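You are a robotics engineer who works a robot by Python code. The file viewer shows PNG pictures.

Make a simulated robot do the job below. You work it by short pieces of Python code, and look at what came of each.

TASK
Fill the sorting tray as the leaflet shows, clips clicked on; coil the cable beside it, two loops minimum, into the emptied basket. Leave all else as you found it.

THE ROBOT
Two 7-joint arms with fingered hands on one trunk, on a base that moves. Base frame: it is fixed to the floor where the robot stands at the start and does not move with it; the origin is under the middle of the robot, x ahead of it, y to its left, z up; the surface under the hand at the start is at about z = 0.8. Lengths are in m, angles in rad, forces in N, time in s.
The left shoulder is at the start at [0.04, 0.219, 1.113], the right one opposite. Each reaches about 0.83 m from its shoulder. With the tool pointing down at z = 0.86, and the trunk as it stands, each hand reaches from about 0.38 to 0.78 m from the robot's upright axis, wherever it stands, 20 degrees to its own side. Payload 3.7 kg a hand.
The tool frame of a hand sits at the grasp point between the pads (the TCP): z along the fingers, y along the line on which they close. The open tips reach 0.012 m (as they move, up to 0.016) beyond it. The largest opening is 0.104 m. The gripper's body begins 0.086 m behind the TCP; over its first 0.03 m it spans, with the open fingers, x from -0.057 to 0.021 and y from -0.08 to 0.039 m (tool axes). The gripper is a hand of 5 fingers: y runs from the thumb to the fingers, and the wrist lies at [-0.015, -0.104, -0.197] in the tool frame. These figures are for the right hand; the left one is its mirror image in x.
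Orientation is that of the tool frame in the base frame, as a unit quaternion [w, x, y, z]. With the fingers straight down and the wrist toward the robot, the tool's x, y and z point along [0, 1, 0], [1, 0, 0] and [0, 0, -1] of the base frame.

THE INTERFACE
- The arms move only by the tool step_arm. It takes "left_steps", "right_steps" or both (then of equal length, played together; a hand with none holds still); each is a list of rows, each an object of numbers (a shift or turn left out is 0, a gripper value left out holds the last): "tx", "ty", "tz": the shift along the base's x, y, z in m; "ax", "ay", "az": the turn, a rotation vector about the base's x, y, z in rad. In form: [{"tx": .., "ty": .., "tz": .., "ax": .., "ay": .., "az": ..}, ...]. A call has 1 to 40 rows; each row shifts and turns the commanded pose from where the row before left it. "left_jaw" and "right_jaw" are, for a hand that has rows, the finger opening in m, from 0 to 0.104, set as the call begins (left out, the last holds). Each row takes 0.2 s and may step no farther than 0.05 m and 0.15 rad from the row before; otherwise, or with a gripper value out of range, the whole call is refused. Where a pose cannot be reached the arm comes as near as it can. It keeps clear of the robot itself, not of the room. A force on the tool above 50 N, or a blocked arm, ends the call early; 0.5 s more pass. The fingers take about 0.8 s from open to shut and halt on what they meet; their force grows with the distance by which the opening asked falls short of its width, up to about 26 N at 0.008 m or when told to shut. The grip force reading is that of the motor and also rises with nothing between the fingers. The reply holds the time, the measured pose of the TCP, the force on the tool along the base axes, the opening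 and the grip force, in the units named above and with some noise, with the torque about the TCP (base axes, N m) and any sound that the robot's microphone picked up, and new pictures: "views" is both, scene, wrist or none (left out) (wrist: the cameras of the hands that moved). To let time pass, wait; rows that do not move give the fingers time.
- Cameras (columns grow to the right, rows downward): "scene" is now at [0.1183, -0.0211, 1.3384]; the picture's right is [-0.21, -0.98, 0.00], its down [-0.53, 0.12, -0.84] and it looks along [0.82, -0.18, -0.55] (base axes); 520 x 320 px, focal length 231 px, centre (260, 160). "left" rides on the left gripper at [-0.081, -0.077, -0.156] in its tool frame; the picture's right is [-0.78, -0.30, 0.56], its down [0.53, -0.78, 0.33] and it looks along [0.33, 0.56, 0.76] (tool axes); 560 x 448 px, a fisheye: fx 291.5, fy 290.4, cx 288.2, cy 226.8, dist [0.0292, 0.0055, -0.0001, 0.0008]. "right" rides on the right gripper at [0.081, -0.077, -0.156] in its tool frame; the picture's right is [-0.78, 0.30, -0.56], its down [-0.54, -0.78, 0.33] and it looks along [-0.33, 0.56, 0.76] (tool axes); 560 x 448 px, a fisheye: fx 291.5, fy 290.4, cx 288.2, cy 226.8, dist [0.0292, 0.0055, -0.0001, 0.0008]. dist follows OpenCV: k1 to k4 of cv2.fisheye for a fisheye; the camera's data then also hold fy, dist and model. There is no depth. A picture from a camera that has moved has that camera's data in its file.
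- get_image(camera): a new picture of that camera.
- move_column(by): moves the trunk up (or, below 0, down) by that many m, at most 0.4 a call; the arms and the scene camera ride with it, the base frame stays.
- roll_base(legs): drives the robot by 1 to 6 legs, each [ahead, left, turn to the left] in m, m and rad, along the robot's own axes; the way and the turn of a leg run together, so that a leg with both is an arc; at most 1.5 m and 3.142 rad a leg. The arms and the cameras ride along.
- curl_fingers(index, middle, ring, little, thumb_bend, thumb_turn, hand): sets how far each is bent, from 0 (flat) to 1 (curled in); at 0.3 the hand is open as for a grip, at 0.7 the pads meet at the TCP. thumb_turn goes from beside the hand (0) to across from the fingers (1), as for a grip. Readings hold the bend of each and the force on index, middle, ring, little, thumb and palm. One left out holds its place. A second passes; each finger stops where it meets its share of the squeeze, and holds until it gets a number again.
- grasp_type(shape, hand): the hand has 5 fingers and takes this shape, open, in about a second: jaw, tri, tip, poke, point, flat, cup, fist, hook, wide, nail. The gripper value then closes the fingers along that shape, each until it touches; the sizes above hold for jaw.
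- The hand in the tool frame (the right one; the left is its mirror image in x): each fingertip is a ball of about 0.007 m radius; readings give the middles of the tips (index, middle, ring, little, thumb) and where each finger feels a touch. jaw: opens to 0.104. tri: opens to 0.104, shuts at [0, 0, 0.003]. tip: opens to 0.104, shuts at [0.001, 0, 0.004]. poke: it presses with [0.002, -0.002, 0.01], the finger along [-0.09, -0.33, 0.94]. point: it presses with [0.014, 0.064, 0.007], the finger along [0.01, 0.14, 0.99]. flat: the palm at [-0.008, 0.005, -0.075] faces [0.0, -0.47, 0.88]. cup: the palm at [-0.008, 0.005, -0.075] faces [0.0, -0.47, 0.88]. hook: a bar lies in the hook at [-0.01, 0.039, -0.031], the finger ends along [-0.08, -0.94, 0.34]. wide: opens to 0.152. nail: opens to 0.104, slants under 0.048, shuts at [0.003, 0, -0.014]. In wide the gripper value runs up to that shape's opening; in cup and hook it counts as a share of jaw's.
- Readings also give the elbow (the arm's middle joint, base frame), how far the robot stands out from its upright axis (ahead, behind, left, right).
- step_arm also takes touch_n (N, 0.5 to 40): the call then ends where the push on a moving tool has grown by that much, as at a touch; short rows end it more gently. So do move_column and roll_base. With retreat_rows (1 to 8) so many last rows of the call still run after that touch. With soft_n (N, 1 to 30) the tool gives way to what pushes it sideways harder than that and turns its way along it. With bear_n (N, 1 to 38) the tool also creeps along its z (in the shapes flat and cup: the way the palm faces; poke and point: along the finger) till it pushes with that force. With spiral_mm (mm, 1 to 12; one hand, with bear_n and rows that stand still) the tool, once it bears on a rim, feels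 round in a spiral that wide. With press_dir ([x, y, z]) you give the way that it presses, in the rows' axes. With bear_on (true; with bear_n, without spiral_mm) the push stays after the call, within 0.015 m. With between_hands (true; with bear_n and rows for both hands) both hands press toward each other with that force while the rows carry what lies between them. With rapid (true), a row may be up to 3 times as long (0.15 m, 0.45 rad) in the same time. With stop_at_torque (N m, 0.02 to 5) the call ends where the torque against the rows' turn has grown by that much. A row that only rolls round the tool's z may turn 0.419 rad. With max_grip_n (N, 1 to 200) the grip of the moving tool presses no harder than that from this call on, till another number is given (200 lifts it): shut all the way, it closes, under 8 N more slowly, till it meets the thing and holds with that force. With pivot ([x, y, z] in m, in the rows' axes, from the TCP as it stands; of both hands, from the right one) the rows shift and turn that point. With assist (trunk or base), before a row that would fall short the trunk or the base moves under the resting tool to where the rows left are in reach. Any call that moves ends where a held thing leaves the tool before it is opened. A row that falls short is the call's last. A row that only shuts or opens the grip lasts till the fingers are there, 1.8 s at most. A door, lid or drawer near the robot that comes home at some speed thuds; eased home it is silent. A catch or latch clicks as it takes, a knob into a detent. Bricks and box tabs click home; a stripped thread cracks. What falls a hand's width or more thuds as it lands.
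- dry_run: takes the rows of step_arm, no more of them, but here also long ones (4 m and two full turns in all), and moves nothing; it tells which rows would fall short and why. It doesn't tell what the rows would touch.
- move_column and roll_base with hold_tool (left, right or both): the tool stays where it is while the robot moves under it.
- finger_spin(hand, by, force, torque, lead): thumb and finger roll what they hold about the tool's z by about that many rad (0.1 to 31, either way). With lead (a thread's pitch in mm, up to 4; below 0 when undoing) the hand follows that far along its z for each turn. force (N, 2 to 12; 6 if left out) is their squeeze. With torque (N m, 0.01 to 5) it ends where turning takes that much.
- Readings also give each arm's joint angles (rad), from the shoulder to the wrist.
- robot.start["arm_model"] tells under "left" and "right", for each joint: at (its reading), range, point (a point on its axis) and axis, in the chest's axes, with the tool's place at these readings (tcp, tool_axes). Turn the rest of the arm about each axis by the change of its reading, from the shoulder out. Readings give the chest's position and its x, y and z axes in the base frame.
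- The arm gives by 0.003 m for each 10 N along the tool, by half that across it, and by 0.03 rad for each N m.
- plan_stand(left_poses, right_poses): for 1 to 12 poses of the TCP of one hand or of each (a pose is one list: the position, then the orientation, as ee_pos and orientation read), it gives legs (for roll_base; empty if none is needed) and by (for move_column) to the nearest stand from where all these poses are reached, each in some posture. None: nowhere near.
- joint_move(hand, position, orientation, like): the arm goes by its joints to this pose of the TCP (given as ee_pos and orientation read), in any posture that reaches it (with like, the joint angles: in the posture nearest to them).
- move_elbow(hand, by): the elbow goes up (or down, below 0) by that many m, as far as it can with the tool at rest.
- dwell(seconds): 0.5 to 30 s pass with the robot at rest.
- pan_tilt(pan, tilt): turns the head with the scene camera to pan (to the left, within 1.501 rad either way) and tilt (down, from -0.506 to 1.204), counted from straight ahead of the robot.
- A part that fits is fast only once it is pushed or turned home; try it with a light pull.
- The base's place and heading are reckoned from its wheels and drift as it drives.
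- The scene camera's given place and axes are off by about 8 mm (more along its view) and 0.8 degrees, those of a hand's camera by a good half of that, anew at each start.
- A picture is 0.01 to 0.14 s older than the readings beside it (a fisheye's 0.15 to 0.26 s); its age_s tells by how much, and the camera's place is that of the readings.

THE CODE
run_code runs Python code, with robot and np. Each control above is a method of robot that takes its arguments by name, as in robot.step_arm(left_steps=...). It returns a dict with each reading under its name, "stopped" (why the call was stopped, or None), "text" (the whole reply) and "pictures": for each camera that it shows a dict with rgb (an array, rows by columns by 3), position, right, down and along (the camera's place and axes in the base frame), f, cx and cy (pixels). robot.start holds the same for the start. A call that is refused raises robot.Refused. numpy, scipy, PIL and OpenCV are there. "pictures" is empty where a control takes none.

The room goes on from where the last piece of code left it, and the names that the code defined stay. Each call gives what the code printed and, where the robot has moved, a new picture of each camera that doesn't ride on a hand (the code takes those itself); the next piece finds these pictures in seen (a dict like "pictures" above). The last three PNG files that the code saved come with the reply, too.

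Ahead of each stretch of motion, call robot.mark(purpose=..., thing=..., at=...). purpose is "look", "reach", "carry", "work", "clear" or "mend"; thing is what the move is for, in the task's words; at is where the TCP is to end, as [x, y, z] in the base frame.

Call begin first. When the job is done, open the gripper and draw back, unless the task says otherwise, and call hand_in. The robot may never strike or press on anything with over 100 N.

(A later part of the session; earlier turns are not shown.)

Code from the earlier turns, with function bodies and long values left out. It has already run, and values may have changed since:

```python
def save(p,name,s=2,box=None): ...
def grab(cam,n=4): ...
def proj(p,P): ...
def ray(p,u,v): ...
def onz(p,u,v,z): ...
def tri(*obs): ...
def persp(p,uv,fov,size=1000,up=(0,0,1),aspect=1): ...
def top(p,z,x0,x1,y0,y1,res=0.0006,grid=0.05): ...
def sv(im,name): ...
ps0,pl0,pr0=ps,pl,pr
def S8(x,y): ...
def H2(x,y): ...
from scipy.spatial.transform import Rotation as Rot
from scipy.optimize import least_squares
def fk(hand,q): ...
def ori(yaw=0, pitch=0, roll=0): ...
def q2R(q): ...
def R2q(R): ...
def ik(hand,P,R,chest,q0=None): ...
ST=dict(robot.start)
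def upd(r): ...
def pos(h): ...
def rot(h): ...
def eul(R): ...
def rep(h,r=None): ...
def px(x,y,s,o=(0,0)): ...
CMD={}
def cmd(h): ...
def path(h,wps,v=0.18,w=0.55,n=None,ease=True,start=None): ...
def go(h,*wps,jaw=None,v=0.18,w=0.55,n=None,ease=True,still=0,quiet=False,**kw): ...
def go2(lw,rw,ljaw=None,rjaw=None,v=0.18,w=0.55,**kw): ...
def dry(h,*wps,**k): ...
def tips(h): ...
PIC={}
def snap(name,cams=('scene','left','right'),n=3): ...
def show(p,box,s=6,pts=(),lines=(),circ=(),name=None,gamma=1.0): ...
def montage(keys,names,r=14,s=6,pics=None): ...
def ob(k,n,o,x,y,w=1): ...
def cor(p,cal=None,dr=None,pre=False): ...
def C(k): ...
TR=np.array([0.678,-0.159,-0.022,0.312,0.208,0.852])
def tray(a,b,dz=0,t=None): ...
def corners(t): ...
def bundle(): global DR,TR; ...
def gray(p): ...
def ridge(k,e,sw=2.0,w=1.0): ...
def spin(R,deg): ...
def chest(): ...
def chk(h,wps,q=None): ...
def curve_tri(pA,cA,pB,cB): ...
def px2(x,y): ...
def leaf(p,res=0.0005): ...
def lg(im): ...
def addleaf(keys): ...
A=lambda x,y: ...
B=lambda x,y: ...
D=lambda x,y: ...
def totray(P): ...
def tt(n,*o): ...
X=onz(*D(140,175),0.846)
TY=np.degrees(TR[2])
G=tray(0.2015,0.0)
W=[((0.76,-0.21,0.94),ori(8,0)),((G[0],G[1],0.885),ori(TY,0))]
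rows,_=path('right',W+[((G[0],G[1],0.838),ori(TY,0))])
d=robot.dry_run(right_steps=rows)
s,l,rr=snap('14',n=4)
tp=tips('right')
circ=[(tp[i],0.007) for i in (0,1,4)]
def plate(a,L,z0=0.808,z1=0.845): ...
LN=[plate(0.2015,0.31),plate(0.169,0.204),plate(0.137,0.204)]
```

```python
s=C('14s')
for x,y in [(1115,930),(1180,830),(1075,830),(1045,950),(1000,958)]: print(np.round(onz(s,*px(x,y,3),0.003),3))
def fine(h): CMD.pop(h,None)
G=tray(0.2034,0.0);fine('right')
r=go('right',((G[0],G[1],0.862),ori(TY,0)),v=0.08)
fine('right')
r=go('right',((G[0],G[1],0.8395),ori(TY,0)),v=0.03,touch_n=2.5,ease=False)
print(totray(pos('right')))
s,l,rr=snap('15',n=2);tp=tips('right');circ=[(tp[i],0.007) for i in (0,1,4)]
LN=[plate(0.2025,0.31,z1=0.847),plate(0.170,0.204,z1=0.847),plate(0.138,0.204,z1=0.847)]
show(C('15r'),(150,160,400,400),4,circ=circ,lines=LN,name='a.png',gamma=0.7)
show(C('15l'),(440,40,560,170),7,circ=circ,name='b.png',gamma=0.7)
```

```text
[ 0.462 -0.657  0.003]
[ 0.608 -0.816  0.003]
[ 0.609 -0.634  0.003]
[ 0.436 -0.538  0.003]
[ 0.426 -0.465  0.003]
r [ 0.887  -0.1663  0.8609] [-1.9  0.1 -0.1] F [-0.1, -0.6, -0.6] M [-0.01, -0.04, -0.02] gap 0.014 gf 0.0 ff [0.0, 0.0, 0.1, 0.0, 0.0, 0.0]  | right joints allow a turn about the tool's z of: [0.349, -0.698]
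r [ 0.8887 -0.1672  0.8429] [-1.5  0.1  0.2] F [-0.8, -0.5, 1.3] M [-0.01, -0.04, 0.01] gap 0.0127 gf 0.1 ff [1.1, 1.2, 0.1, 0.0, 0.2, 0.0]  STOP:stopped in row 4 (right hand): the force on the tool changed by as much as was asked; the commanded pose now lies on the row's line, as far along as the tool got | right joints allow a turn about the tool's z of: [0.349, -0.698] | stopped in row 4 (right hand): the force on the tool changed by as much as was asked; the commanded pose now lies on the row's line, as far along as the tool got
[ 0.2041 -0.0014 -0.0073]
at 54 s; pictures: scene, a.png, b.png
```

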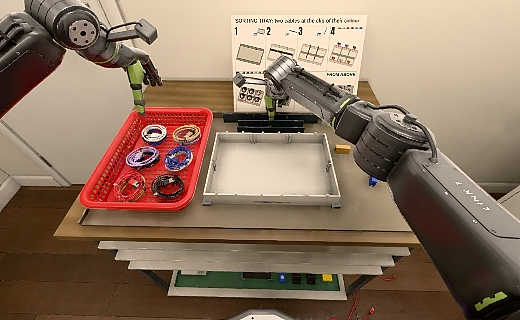

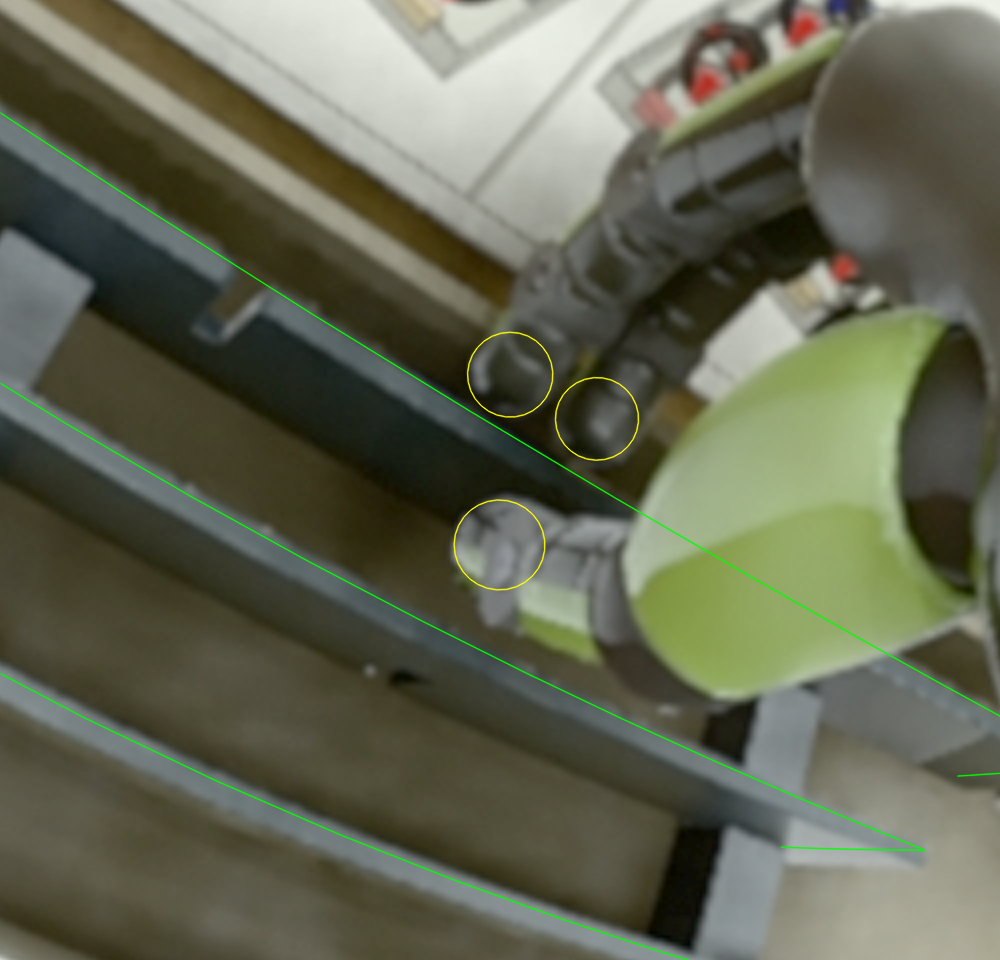

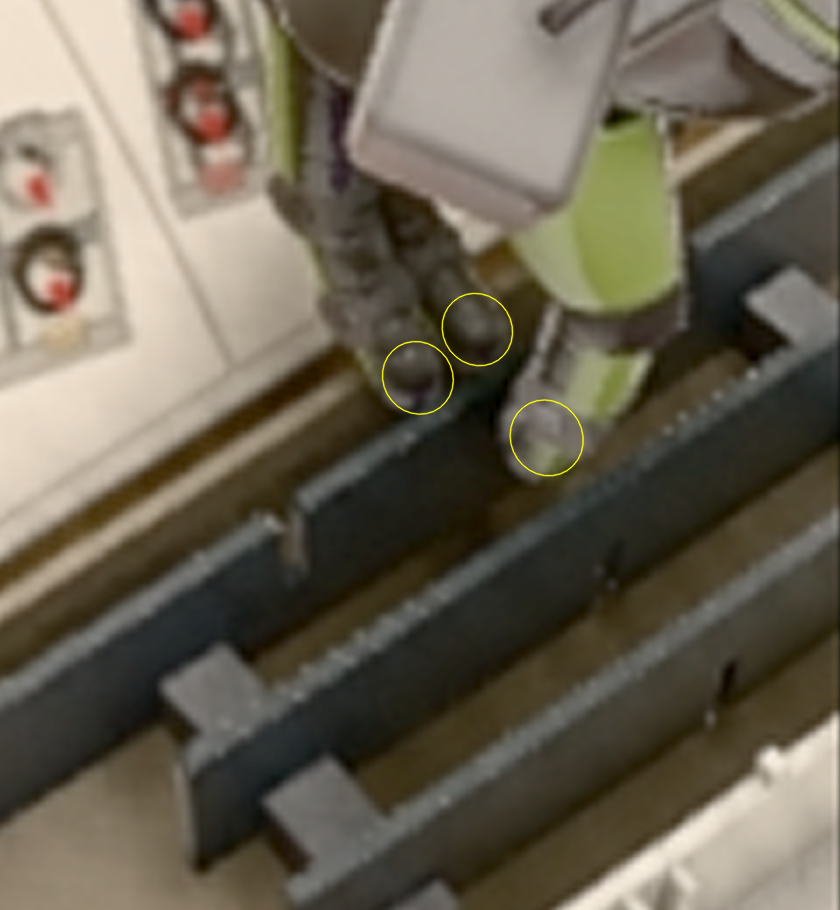

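```python
print(ST.get('right_touch'),ST['right_fingertips'])
for t in ST['right_touch']:
    if t is not None: print(totray(pos('right')+rot('right')@np.array(t)))
L=[robot.get_image(camera='right')['pictures']['right'] for _ in range(6)]
for p in L: print(p['position'],p['along'],p['right'],p['age_s'])
print(PIC['15r']['position'],PIC['15r']['along'])
def toolcam(p): return np.round((p['position']-p['tcp'])@p['R'],4),np.round(p['along']@p['R'],4)
for k in ['13r','14r','15r']: print(k,toolcam(PIC[k]))
```

```text
[[0.0049, 0.0205, 0.0079], [-0.0097, 0.0187, 0.007], None, None, None] [[0.0079, 0.0126, 0.0047], [-0.009, 0.0131, 0.0028], [-0.0252, -0.0074, -0.0565], [-0.0358, -0.0079, -0.0619], [0.0002, -0.0154, 0.0029]]
[ 0.2246  0.0036 -0.0152]
[ 0.2229 -0.011  -0.0143]
[ 0.8132 -0.0842  0.9973] [ 0.5492 -0.3429 -0.7621] [ 0.2752 -0.7868  0.5524] 0.245
[ 0.8132 -0.0842  0.9973] [ 0.5492 -0.3429 -0.7621] [ 0.2752 -0.7868  0.5524] 0.245
[ 0.8132 -0.0842  0.9973] [ 0.5492 -0.3429 -0.7621] [ 0.2752 -0.7868  0.5524] 0.245
[ 0.8132 -0.0842  0.9973] [ 0.5492 -0.3429 -0.7621] [ 0.2752 -0.7868  0.5524] 0.245
[ 0.8132 -0.0842  0.9973] [ 0.5492 -0.3429 -0.7621] [ 0.2752 -0.7868  0.5524] 0.245
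[ 0.8132 -0.0842  0.9973] [ 0.5492 -0.3429 -0.7621] [ 0.2752 -0.7868  0.5524] 0.245
[ 0.8132 -0.0842  0.9973] [ 0.5492 -0.3429 -0.7621]
13r (array([ 0.082 , -0.0772, -0.1558]), array([-0.3348,  0.5555,  0.7612]))
14r (array([ 0.0826, -0.0776, -0.1567]), array([-0.334 ,  0.5559,  0.7611]))
15r (array([ 0.0817, -0.0774, -0.1542]), array([-0.3321,  0.5567,  0.7615]))
at 54 s; pictures: none, as the robot has not moved
```

```python
G=tray(0.2022,-0.001);fine('right')
r=go('right',((G[0],G[1],0.8425),ori(TY,0)),((G[0],G[1],0.8375),ori(TY,0)),jaw=0.008,n=3,max_grip_n=200)
r=go('right',jaw=0.0,still=1)
print(ST.get('right_touch'),ST['right_fingertips'],totray(pos('right')))
rr,=snap('16',('right',),n=2)
robot.mark(purpose='carry',thing='long divider',at=[0.685,-0.16,0.89])
p0=pos('right')
r=go('right',p0+[0,0,0.03],p0+[-0.004,0,0.065],v=0.07)
print(ST.get('right_touch'))
s,l,rr=snap('17',n=2)
save(s,'c.png',6,(170,60,370,220));save(rr,'a.png',2.5);show(C('17l'),(380,0,560,220),5,name='b.png',gamma=0.7)
```

```text
r [ 0.888  -0.166   0.8381] [-1.8  0.2  0.1] F [-2.3, 0.1, 5.9] M [0.01, -0.03, 0.0] gap 0.0093 gf 7.6 ff [2.2, 1.3, 0.1, 0.1, 6.5, 0.0]  | right joints allow a turn about the tool's z of: [0.349, -0.698]
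r [ 0.8876 -0.1656  0.8366] [-1.9  0.2  0. ] F [-1.8, -1.3, 5.1] M [-0.01, 0.01, 0.01] gap 0.0057 gf 25.8 ff [10.4, 9.2, 0.0, 0.0, 22.5, 0.0]  | right joints allow a turn about the tool's z of: [0.349, -0.698]
[[0.0088, 0.0031, 0.0021], [-0.0083, 0.0026, 0.0011], None, None, [0.0006, -0.0009, 0.0018]] [[0.0085, 0.0072, 0.0031], [-0.0081, 0.0072, 0.0019], [-0.0249, -0.0046, -0.0656], [-0.0369, -0.0051, -0.0702], [0.0008, -0.0058, 0.0013]] [ 2.03e-01  2.00e-04 -1.36e-02]
r [ 0.8833 -0.1633  0.9004] [-1.8  0.1 -0.1] F [0.8, 0.0, -1.1] M [-0.01, -0.02, -0.03] gap 0.0057 gf 26.0 ff [10.7, 9.8, 0.0, 0.0, 20.4, 0.0]  | right joints allow a turn about the tool's z of: [0.524, -0.698]
[[0.0083, 0.0026, 0.0017], [-0.0084, 0.0024, 0.0022], None, None, [-0.0005, -0.0009, 0.002]]
at 58 s; pictures: scene, c.png, a.png, b.png
```

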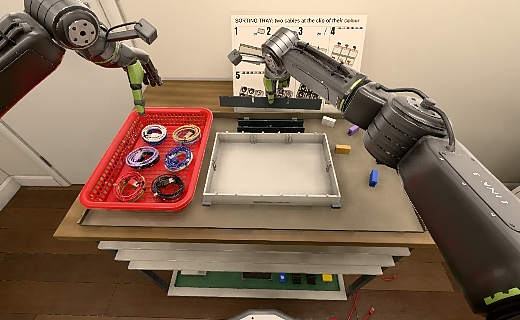

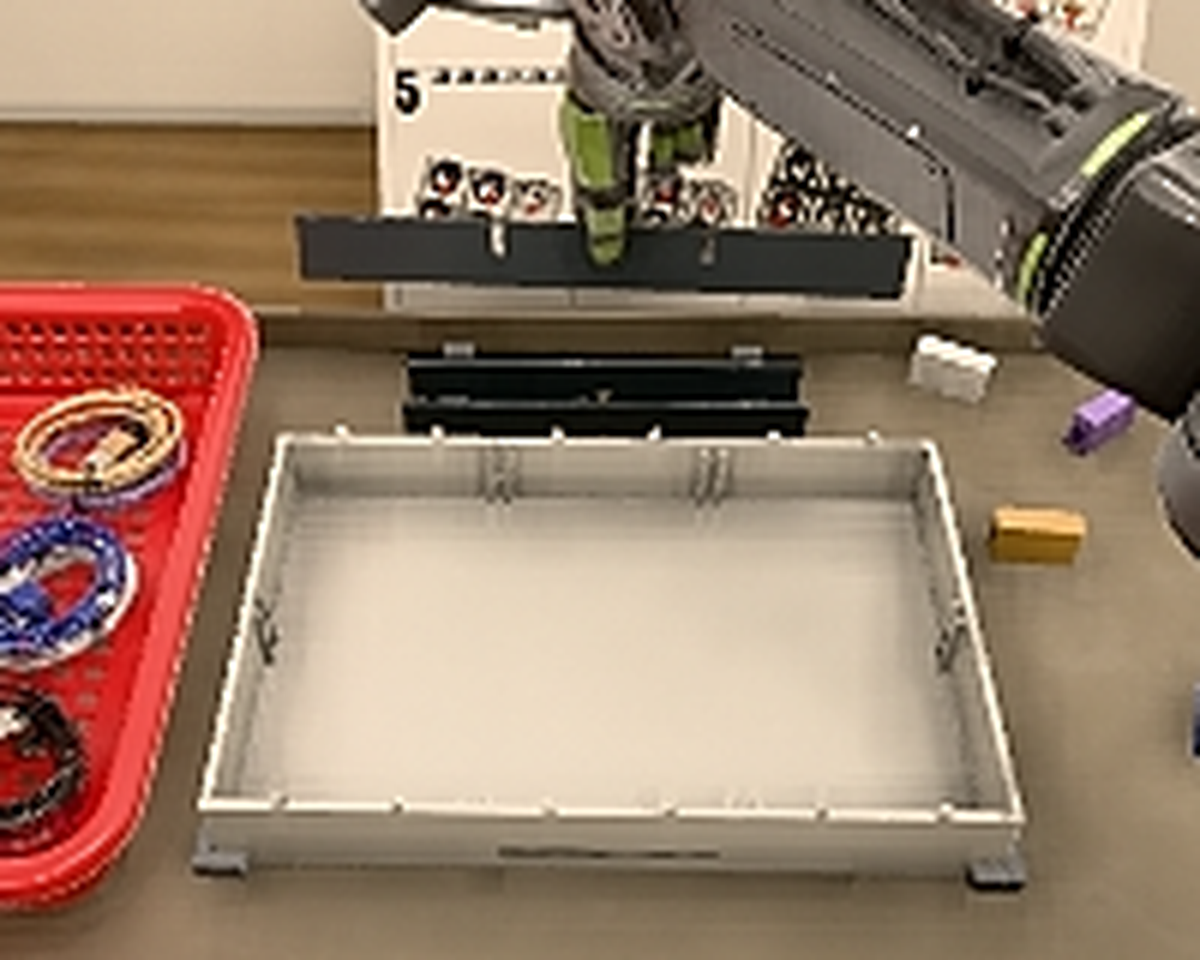

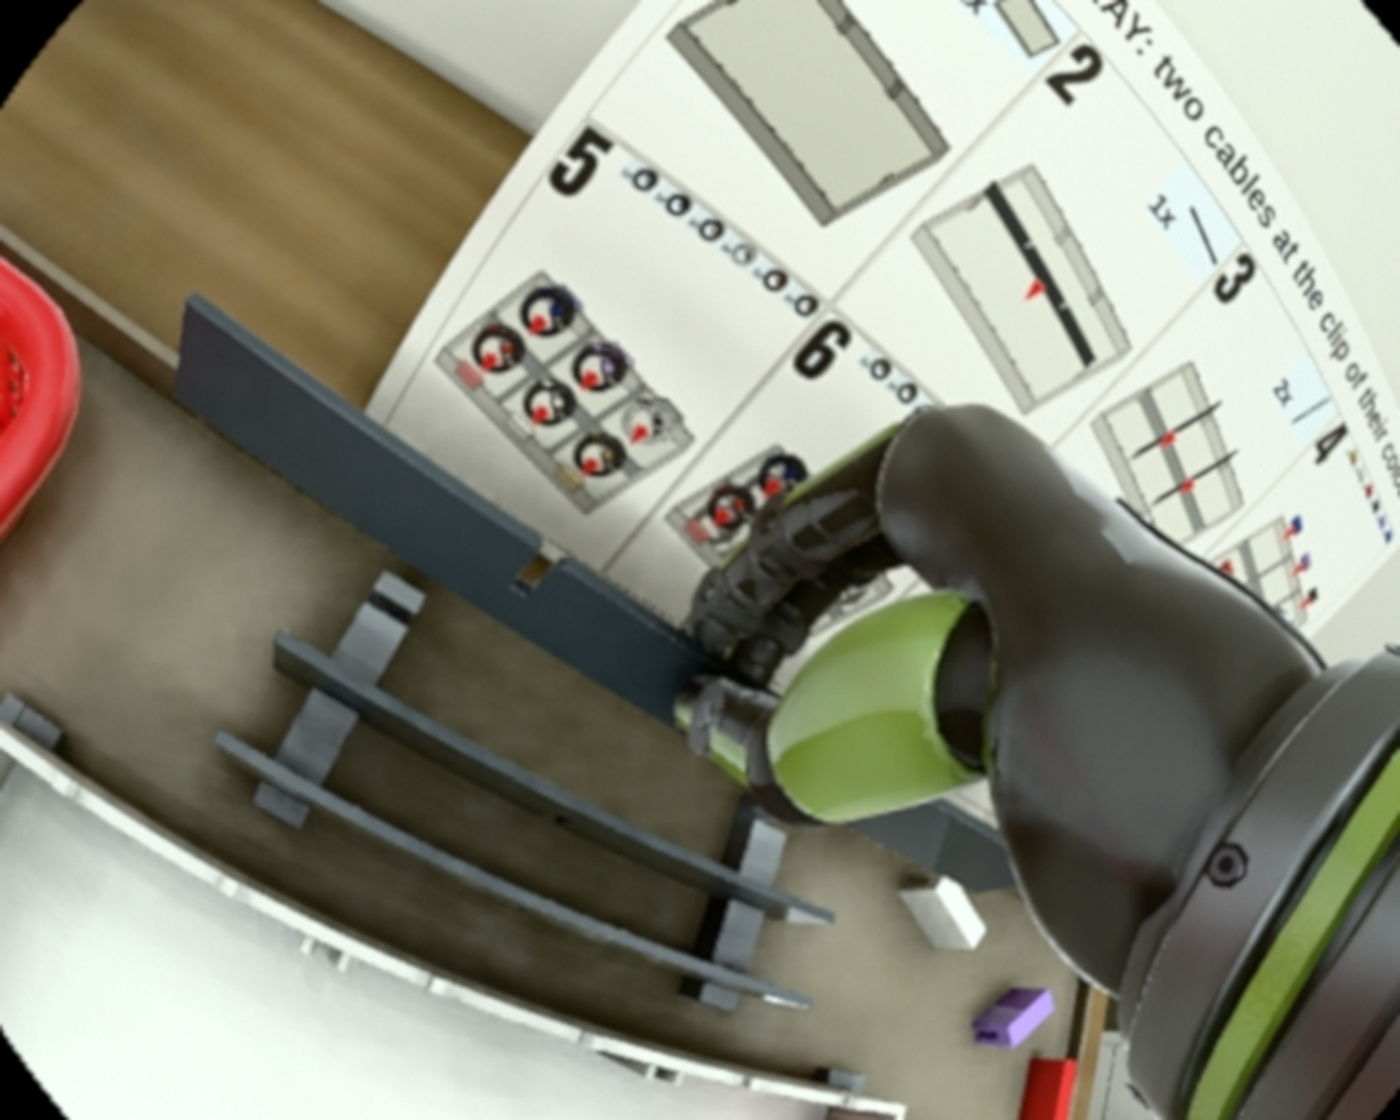

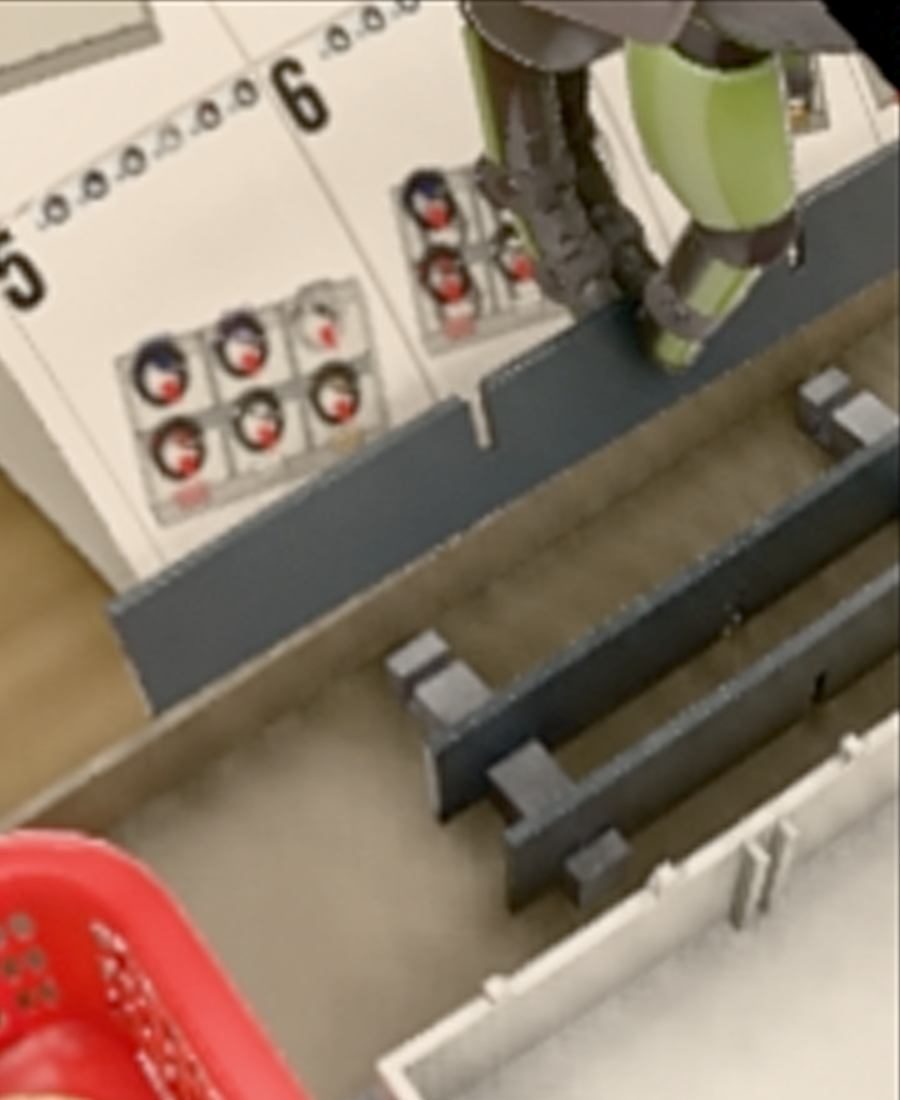

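```python
def fitpose(obs,T0,prior=(0.01,0.01,0.01,0.3,0.3,0.3)):
    P0,Rm=T0
    def f(x):
        R=Rot.from_rotvec(x[3:]).as_matrix()@Rm
        return np.r_[np.concatenate([(proj(p,P0+x[:3]+R@np.array(m))-uv)*w for p,m,uv,w in obs]),x/np.array(prior)*0.5]
    s=least_squares(f,np.zeros(6),x_scale=0.01);x=s.x
    print('res',np.round(f(x)[:-6],1).tolist())
    return P0+x[:3],Rot.from_rotvec(x[3:]).as_matrix()@Rm
def Rz(d): return Rot.from_euler('z',d,degrees=True).as_matrix()
def ypr(R): return np.round(Rot.from_matrix(R).as_euler('ZYX',degrees=True),2)
LL=0.311;H=0.037;t2=0.0015
r_,l_,s_=C('17r'),C('17l'),C('17s')
obs=[(r_,(0,LL/2,0),px(194,297,2.5),1),(r_,(-t2,LL/2,-H),px(175,398,2.5),1),(r_,(0,0.0525,0),px(553,552,2.5),1),
(l_,(0,LL/2,0),px(110,605,5,(380,0)),.6),(l_,(-t2,LL/2,-H),px(153,717,5,(380,0)),.6),(l_,(0,0.0525,0),px(468,388,5,(380,0)),.6),
(s_,(t2,LL/2,0),px(297,216,6,(170,60)),1),(s_,(-t2,LL/2,-H),px(303,277,6,(170,60)),1),(s_,(t2,-LL/2,0),px(912,236,6,(170,60)),1),(s_,(-t2,-LL/2,-H),px(900,296,6,(170,60)),1)]
Pp,Rp=fitpose(obs,(pos('right')+[0.001,0,0.008],Rz(TY)));print(Pp,ypr(Rp),(Pp-pos('right'))@rot('right'))
def platelines(P,R,L,H=0.037):
    return [[P+R@np.array(m) for m in [(s*t2,L/2,0),(s*t2,-L/2,0),(s*t2,-L/2,-H),(s*t2,L/2,-H),(s*t2,L/2,0)]] for s in(-1,)]+[[P+R@np.array(m) for m in [(t2,L/2,0),(t2,-L/2,0)]]]
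show(r_,(50,100,450,400),4,lines=platelines(Pp,Rp,LL),name='a.png',gamma=0.7)
show(l_,(380,0,560,180),6,lines=platelines(Pp,Rp,LL),name='b.png',gamma=0.7)
```

```text
res [-0.7, -0.2, 0.7, 0.2, -0.1, -0.7, 0.0, 0.2, 0.9, 0.5, 1.1, -0.3, 0.2, -0.8, 0.1, 0.5, 0.2, -0.1, -0.1, 1.3]
[ 0.88869264 -0.1645505   0.9066977 ] [-1.93  7.52  1.82] [-0.00109089  0.00543797 -0.00628839]
at 58 s; pictures: a.png, b.png
```

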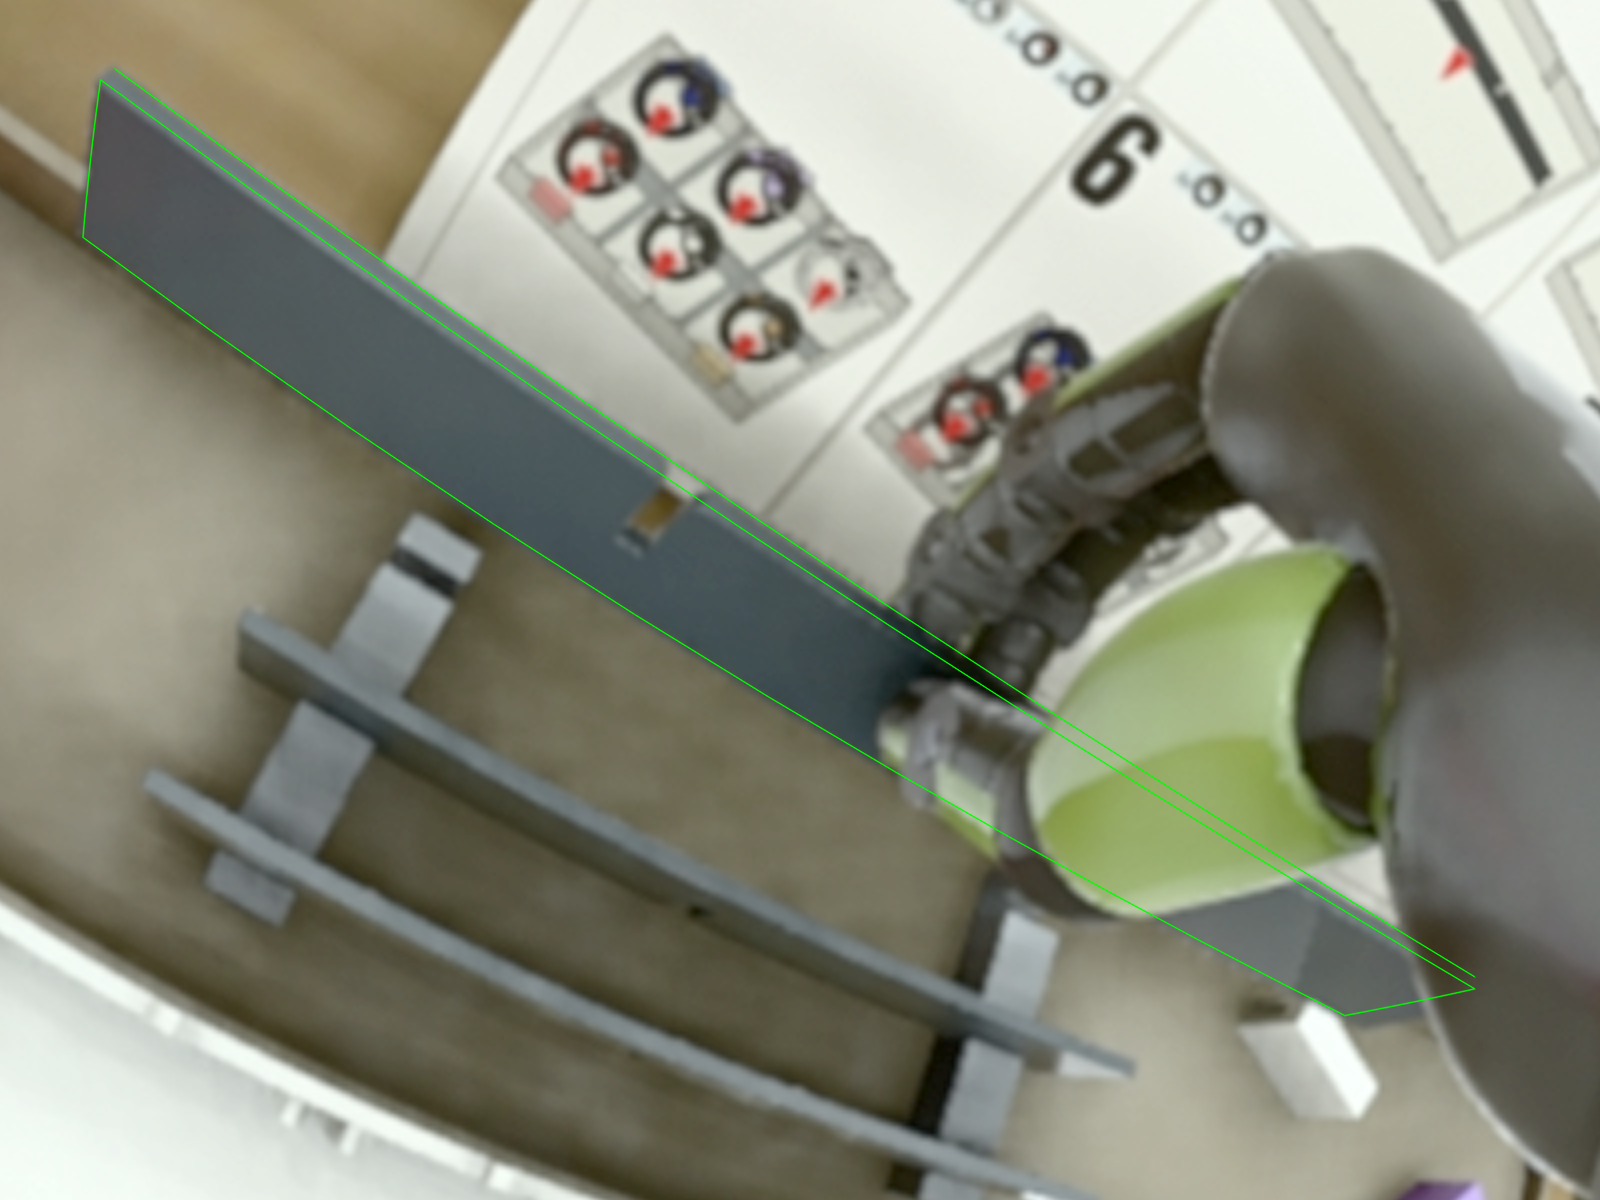

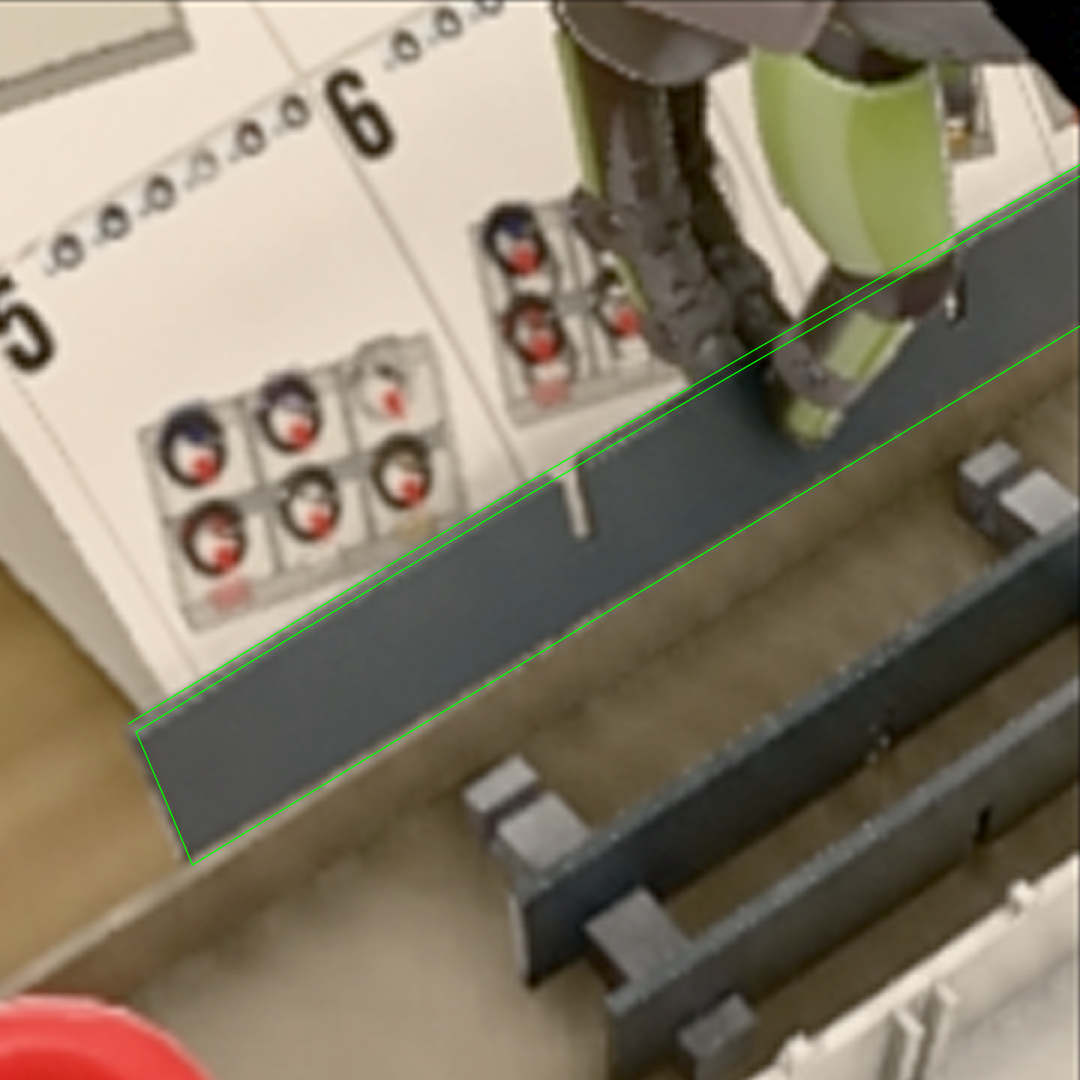

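```python
MNT={}
for h,p in(('right',pr0),('left',pl0)):
    R=q2R(robot.start[h+'_orientation']);B=np.stack([p['right'],p['down'],p['along']],1);U,_,Vt=np.linalg.svd(B);B=U@Vt
    MNT[h]=(R.T@(p['position']-np.array(robot.start[h+'_ee_pos'])),R.T@B);print(h,MNT[h][0],np.round(MNT[h][1][:,2],4))
def toolpose(p):
    B=np.stack([p['right'],p['down'],p['along']],1);U,_,Vt=np.linalg.svd(B);B=U@Vt
    t,M=MNT[p['cam']];R=B@M.T;return p['position']-R@t,R
def sync(h):
    p=robot.get_image(camera=h)['pictures'][h];p['cam']=h;P,R=toolpose(p);ST[h+'_ee_pos']=list(P);ST[h+'_orientation']=R2q(R);CMD.pop(h,None);return P,R
print(pos('right'),eul(rot('right')));Pt,Rt=sync('right');print(Pt,eul(Rt))
def fitpose(obs,T0,prior=(0.01,0.01,0.01,0.3,0.3,0.3),extra=None):
    P0,Rm=T0
    def f(x):
        R=Rot.from_rotvec(x[3:]).as_matrix()@Rm
        return np.r_[np.concatenate([(proj(p,P0+x[:3]+R@np.array(m))-uv)*w for p,m,uv,w in obs]),extra(P0+x[:3],R) if extra else [],x/np.array(prior)*0.5]
    s=least_squares(f,np.zeros(6),x_scale=0.01);x=s.x
    print('res',np.round(f(x)[:-6],1).tolist())
    return P0+x[:3],Rot.from_rotvec(x[3:]).as_matrix()@Rm
cm=Pt+Rt@[0,0.0009,0.002]
obs2=obs+[(r_,(-t2,-LL/2,-H),px(1350,1027,4,(50,100)),0.5)]
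Pp,Rp=fitpose(obs2,(Pp,Rp),extra=lambda P,R:[(cm-P)@R[:,0]/0.0007]);print(Pp,ypr(Rp),(Pp-Pt)@Rt)
rel=(Rt.T@(Pp-Pt),Rt.T@Rp)
def tool_for(P,R,rel): Rt=R@rel[1].T;return np.array(P)-Rt@rel[0],Rt
tgt=tool_for(tray(0,0,0.004+H+0.004),Rz(TY),rel);print(tgt[0],eul(tgt[1]))
robot.mark(purpose='carry',thing='long divider',at=list(tgt[0]))
r=go('right',(tgt[0]+[0.04,0,0.014],tgt[1]),tgt,v=0.15)
s,l,rr=snap('18',n=3);Pt,Rt=sync('right');Pp,Rp=Pt+Rt@rel[0],Rt@rel[1];print(totray(Pp),ypr(Rp))
show(C('18r'),(40,80,460,420),3.6,lines=platelines(Pp,Rp,LL),name='a.png',gamma=0.7)
show(C('18l'),(440,160,560,400),5,lines=platelines(Pp,Rp,LL),name='b.png',gamma=0.7)
show(C('18s'),(190,110,360,220),8,lines=platelines(Pp,Rp,LL),name='c.png')
```

```text
right [ 0.0808     -0.07613591 -0.15398524] [-0.3332  0.5565  0.7611]
left [-0.08239312 -0.07613182 -0.15659441] [0.3351 0.558  0.7592]
[ 0.8833 -0.1633  0.9004] [-1.8  0.1 -0.1]
[ 0.88243228 -0.16334563  0.90298254] [-1.9 -0.  -0.2]
res [-1.1, -0.9, 0.6, 0.1, -0.6, 0.6, -0.1, 0.1, 0.9, 0.3, 1.6, -0.5, 0.1, -0.9, 0.1, 0.4, 0.7, -0.3, 0.5, 1.2, 0.8, 1.3, -1.8]
[ 0.8857312  -0.16421372  0.9093714 ] [-3.08  7.72  1.02] [-0.00078211  0.00332305 -0.00638747]
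[ 0.68225644 -0.15915071  0.88841929] [-0.4  7.7 -1.4]
r [ 0.6841 -0.1602  0.8876] [-0.5  7.7 -1. ] F [-1.5, -0.4, -0.9] M [-0.01, -0.02, -0.01] gap 0.0048 gf 26.2 ff [10.7, 10.6, 0.0, 0.1, 21.2, 0.1]  | right joints allow a turn about the tool's z of: [1.745, -4.014]
[-0.0002 -0.001   0.0452] [-1.81  0.05  0.34]
at 60 s; pictures: scene, a.png, b.png, c.png
```

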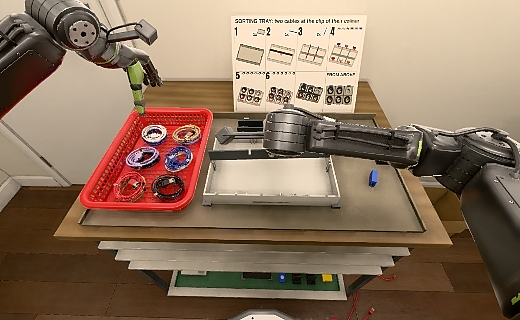

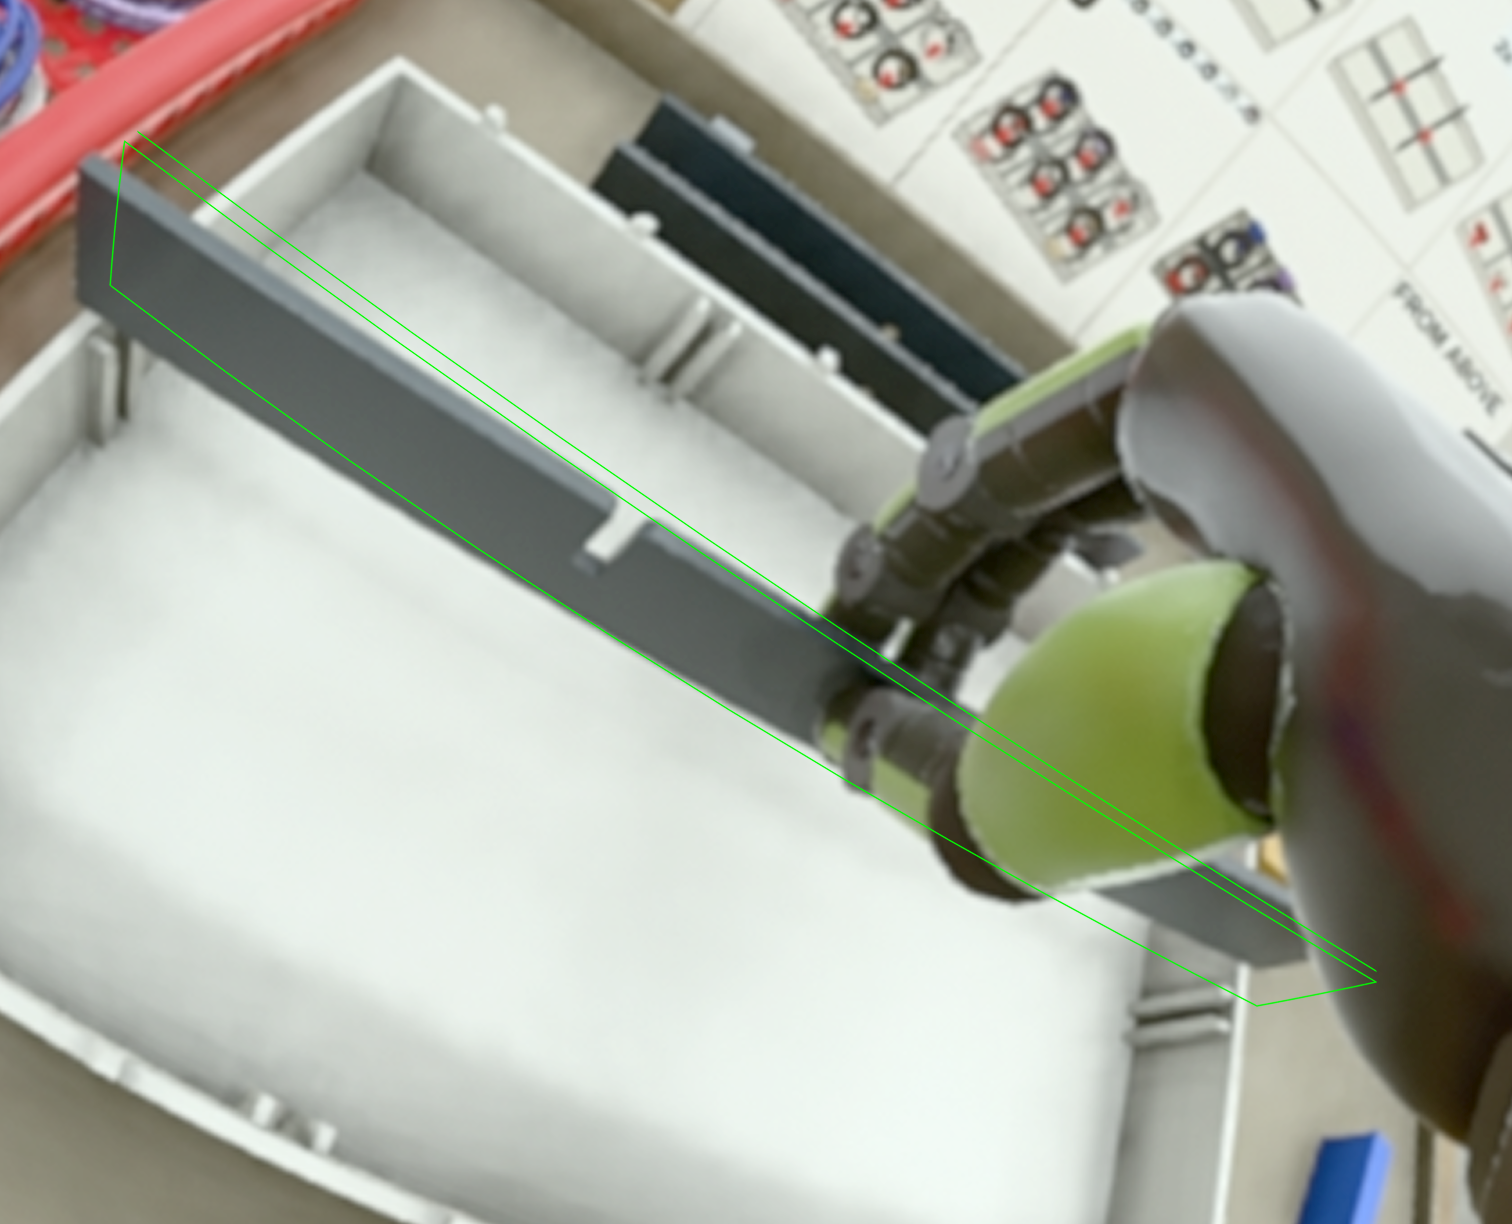

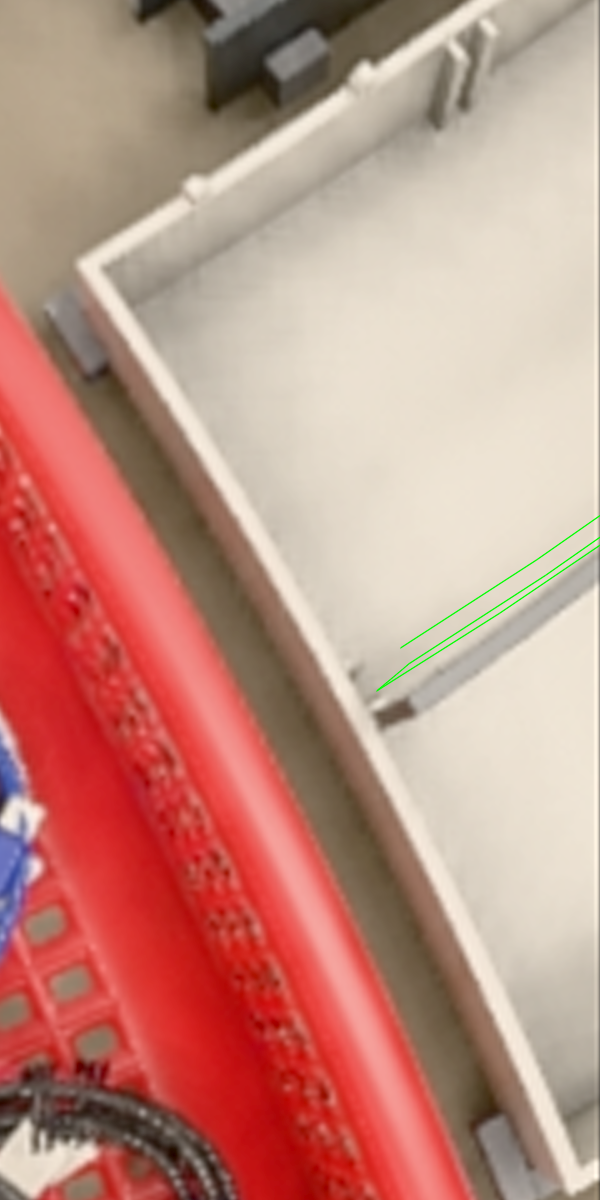

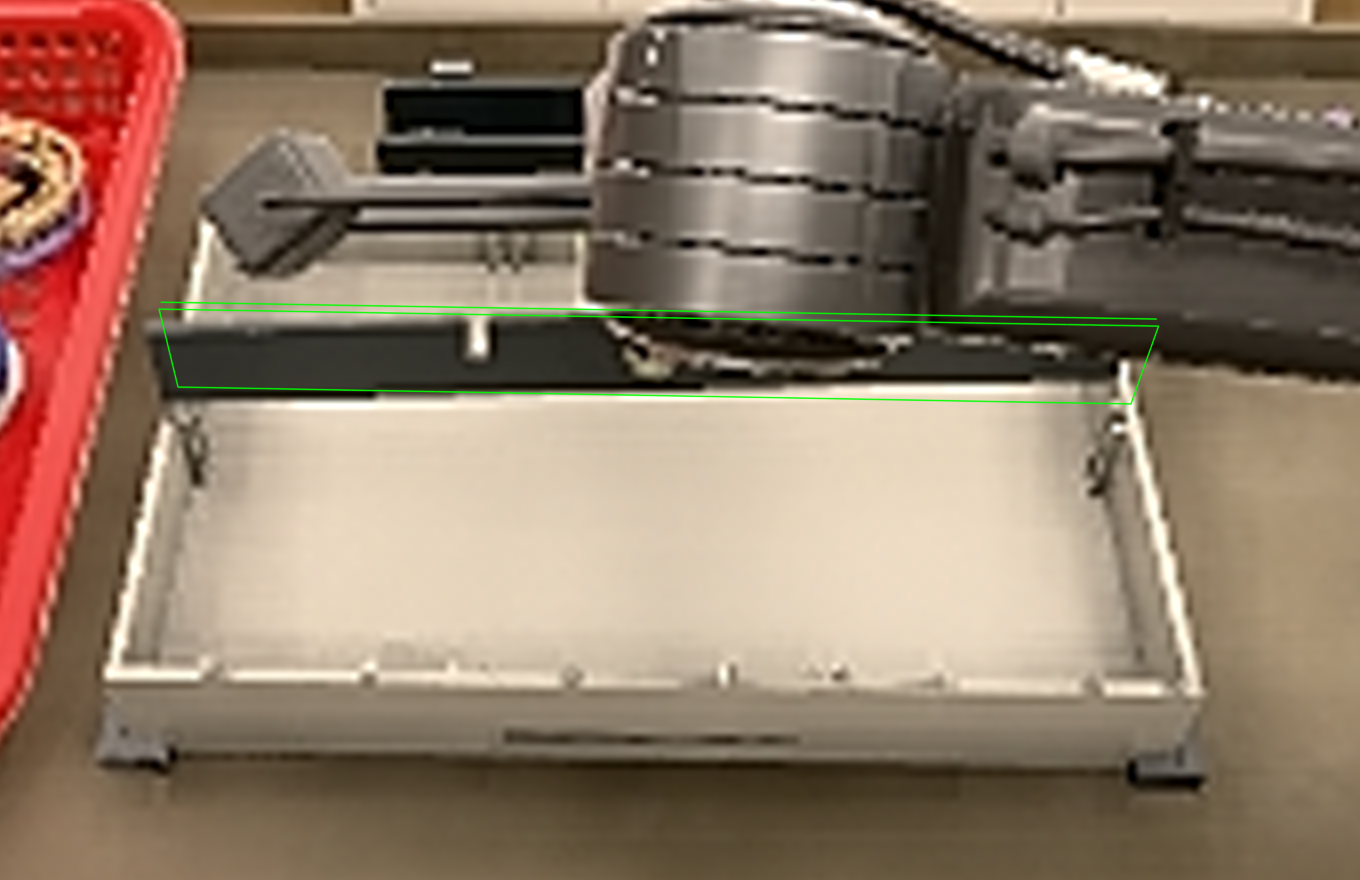

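```python
MNT['right']=(np.array([0.0812,-0.077,-0.1557]),MNT['right'][1]);MNT['left']=(np.array([-0.0812,-0.077,-0.1557]),MNT['left'][1])
print(ST['right_fingertips'],ST['right_touch'])
s,l,rr=snap('18',n=3);Pt,Rt=sync('right')
r_,l_,s_=C('18r'),C('18l'),C('18s')
a_=lambda x,y:px(x,y,3.6,(40,80));b_=lambda x,y:px(x,y,5,(440,160));c_=lambda x,y:px(x,y,8,(190,110))
obs=[(r_,(0,LL/2,0),a_(87,158),1),(r_,(-t2,LL/2,-H),a_(77,300),1),(r_,(0,0.0525,0),a_(632,510),1),(r_,(-t2,-LL/2,-H),a_(1262,968),0.7),
(l_,(0,LL/2,0),b_(412,707),1),(l_,(0,LL/2,-H),b_(378,720),1),(s_,(t2,LL/2,0),c_(148,323),1),(s_,(-t2,LL/2,-H),c_(165,402),1),(s_,(-t2,-LL/2,-H),c_(1115,378),.5)]
cm=Pt+Rt@[0,0.0009,0.002]
Pp,Rp=fitpose(obs,(Pp,Rp),extra=lambda P,R:[(cm-P)@R[:,0]/0.001]);print(totray(Pp),ypr(Rp),(Pp-Pt)@Rt)
def trayrim(): 
    c=corners(TR);return [[c[n] for n in('FL','FR','BR','BL','FL')]]
GU=[tray(a,b,-0.002) for a in(-0.005,0.005) for b in(-0.155,0.155)]+[tray(a,b+d,-0.002) for a in(-0.102,0.102) for b in(-0.0525,0.0525) for d in(-0.005,0.005)]
show(r_,(30,80,460,440),3.6,lines=platelines(Pp,Rp,LL)+trayrim(),pts=GU,name='a.png',gamma=0.7)
show(l_,(480,260,560,340),10,lines=platelines(Pp,Rp,LL)+trayrim(),pts=GU,name='b.png',gamma=1.3)
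```

```text
[[0.0117, 0.0064, 0.0036], [-0.0072, 0.0082, 0.0025], [-0.0263, -0.0041, -0.0642], [-0.0368, -0.0048, -0.0717], [0.0021, -0.0062, 0.0005]] [[0.0114, 0.0028, 0.0024], [-0.007, 0.0033, 0.0019], None, None, [0.0021, -0.0007, 0.0017]]
res [-0.7, -0.5, 0.4, 0.4, -0.4, 0.0, -0.1, 0.4, 0.4, -0.3, 0.1, -0.1, 0.0, -0.2, 0.4, 0.1, 0.3, -0.0, -0.7]
[-0.0003  0.0017  0.0462] [ 1.07 -2.43 -0.22] [ 0.00235079  0.00255679 -0.00922183]
at 60 s; pictures: a.png, b.png
```

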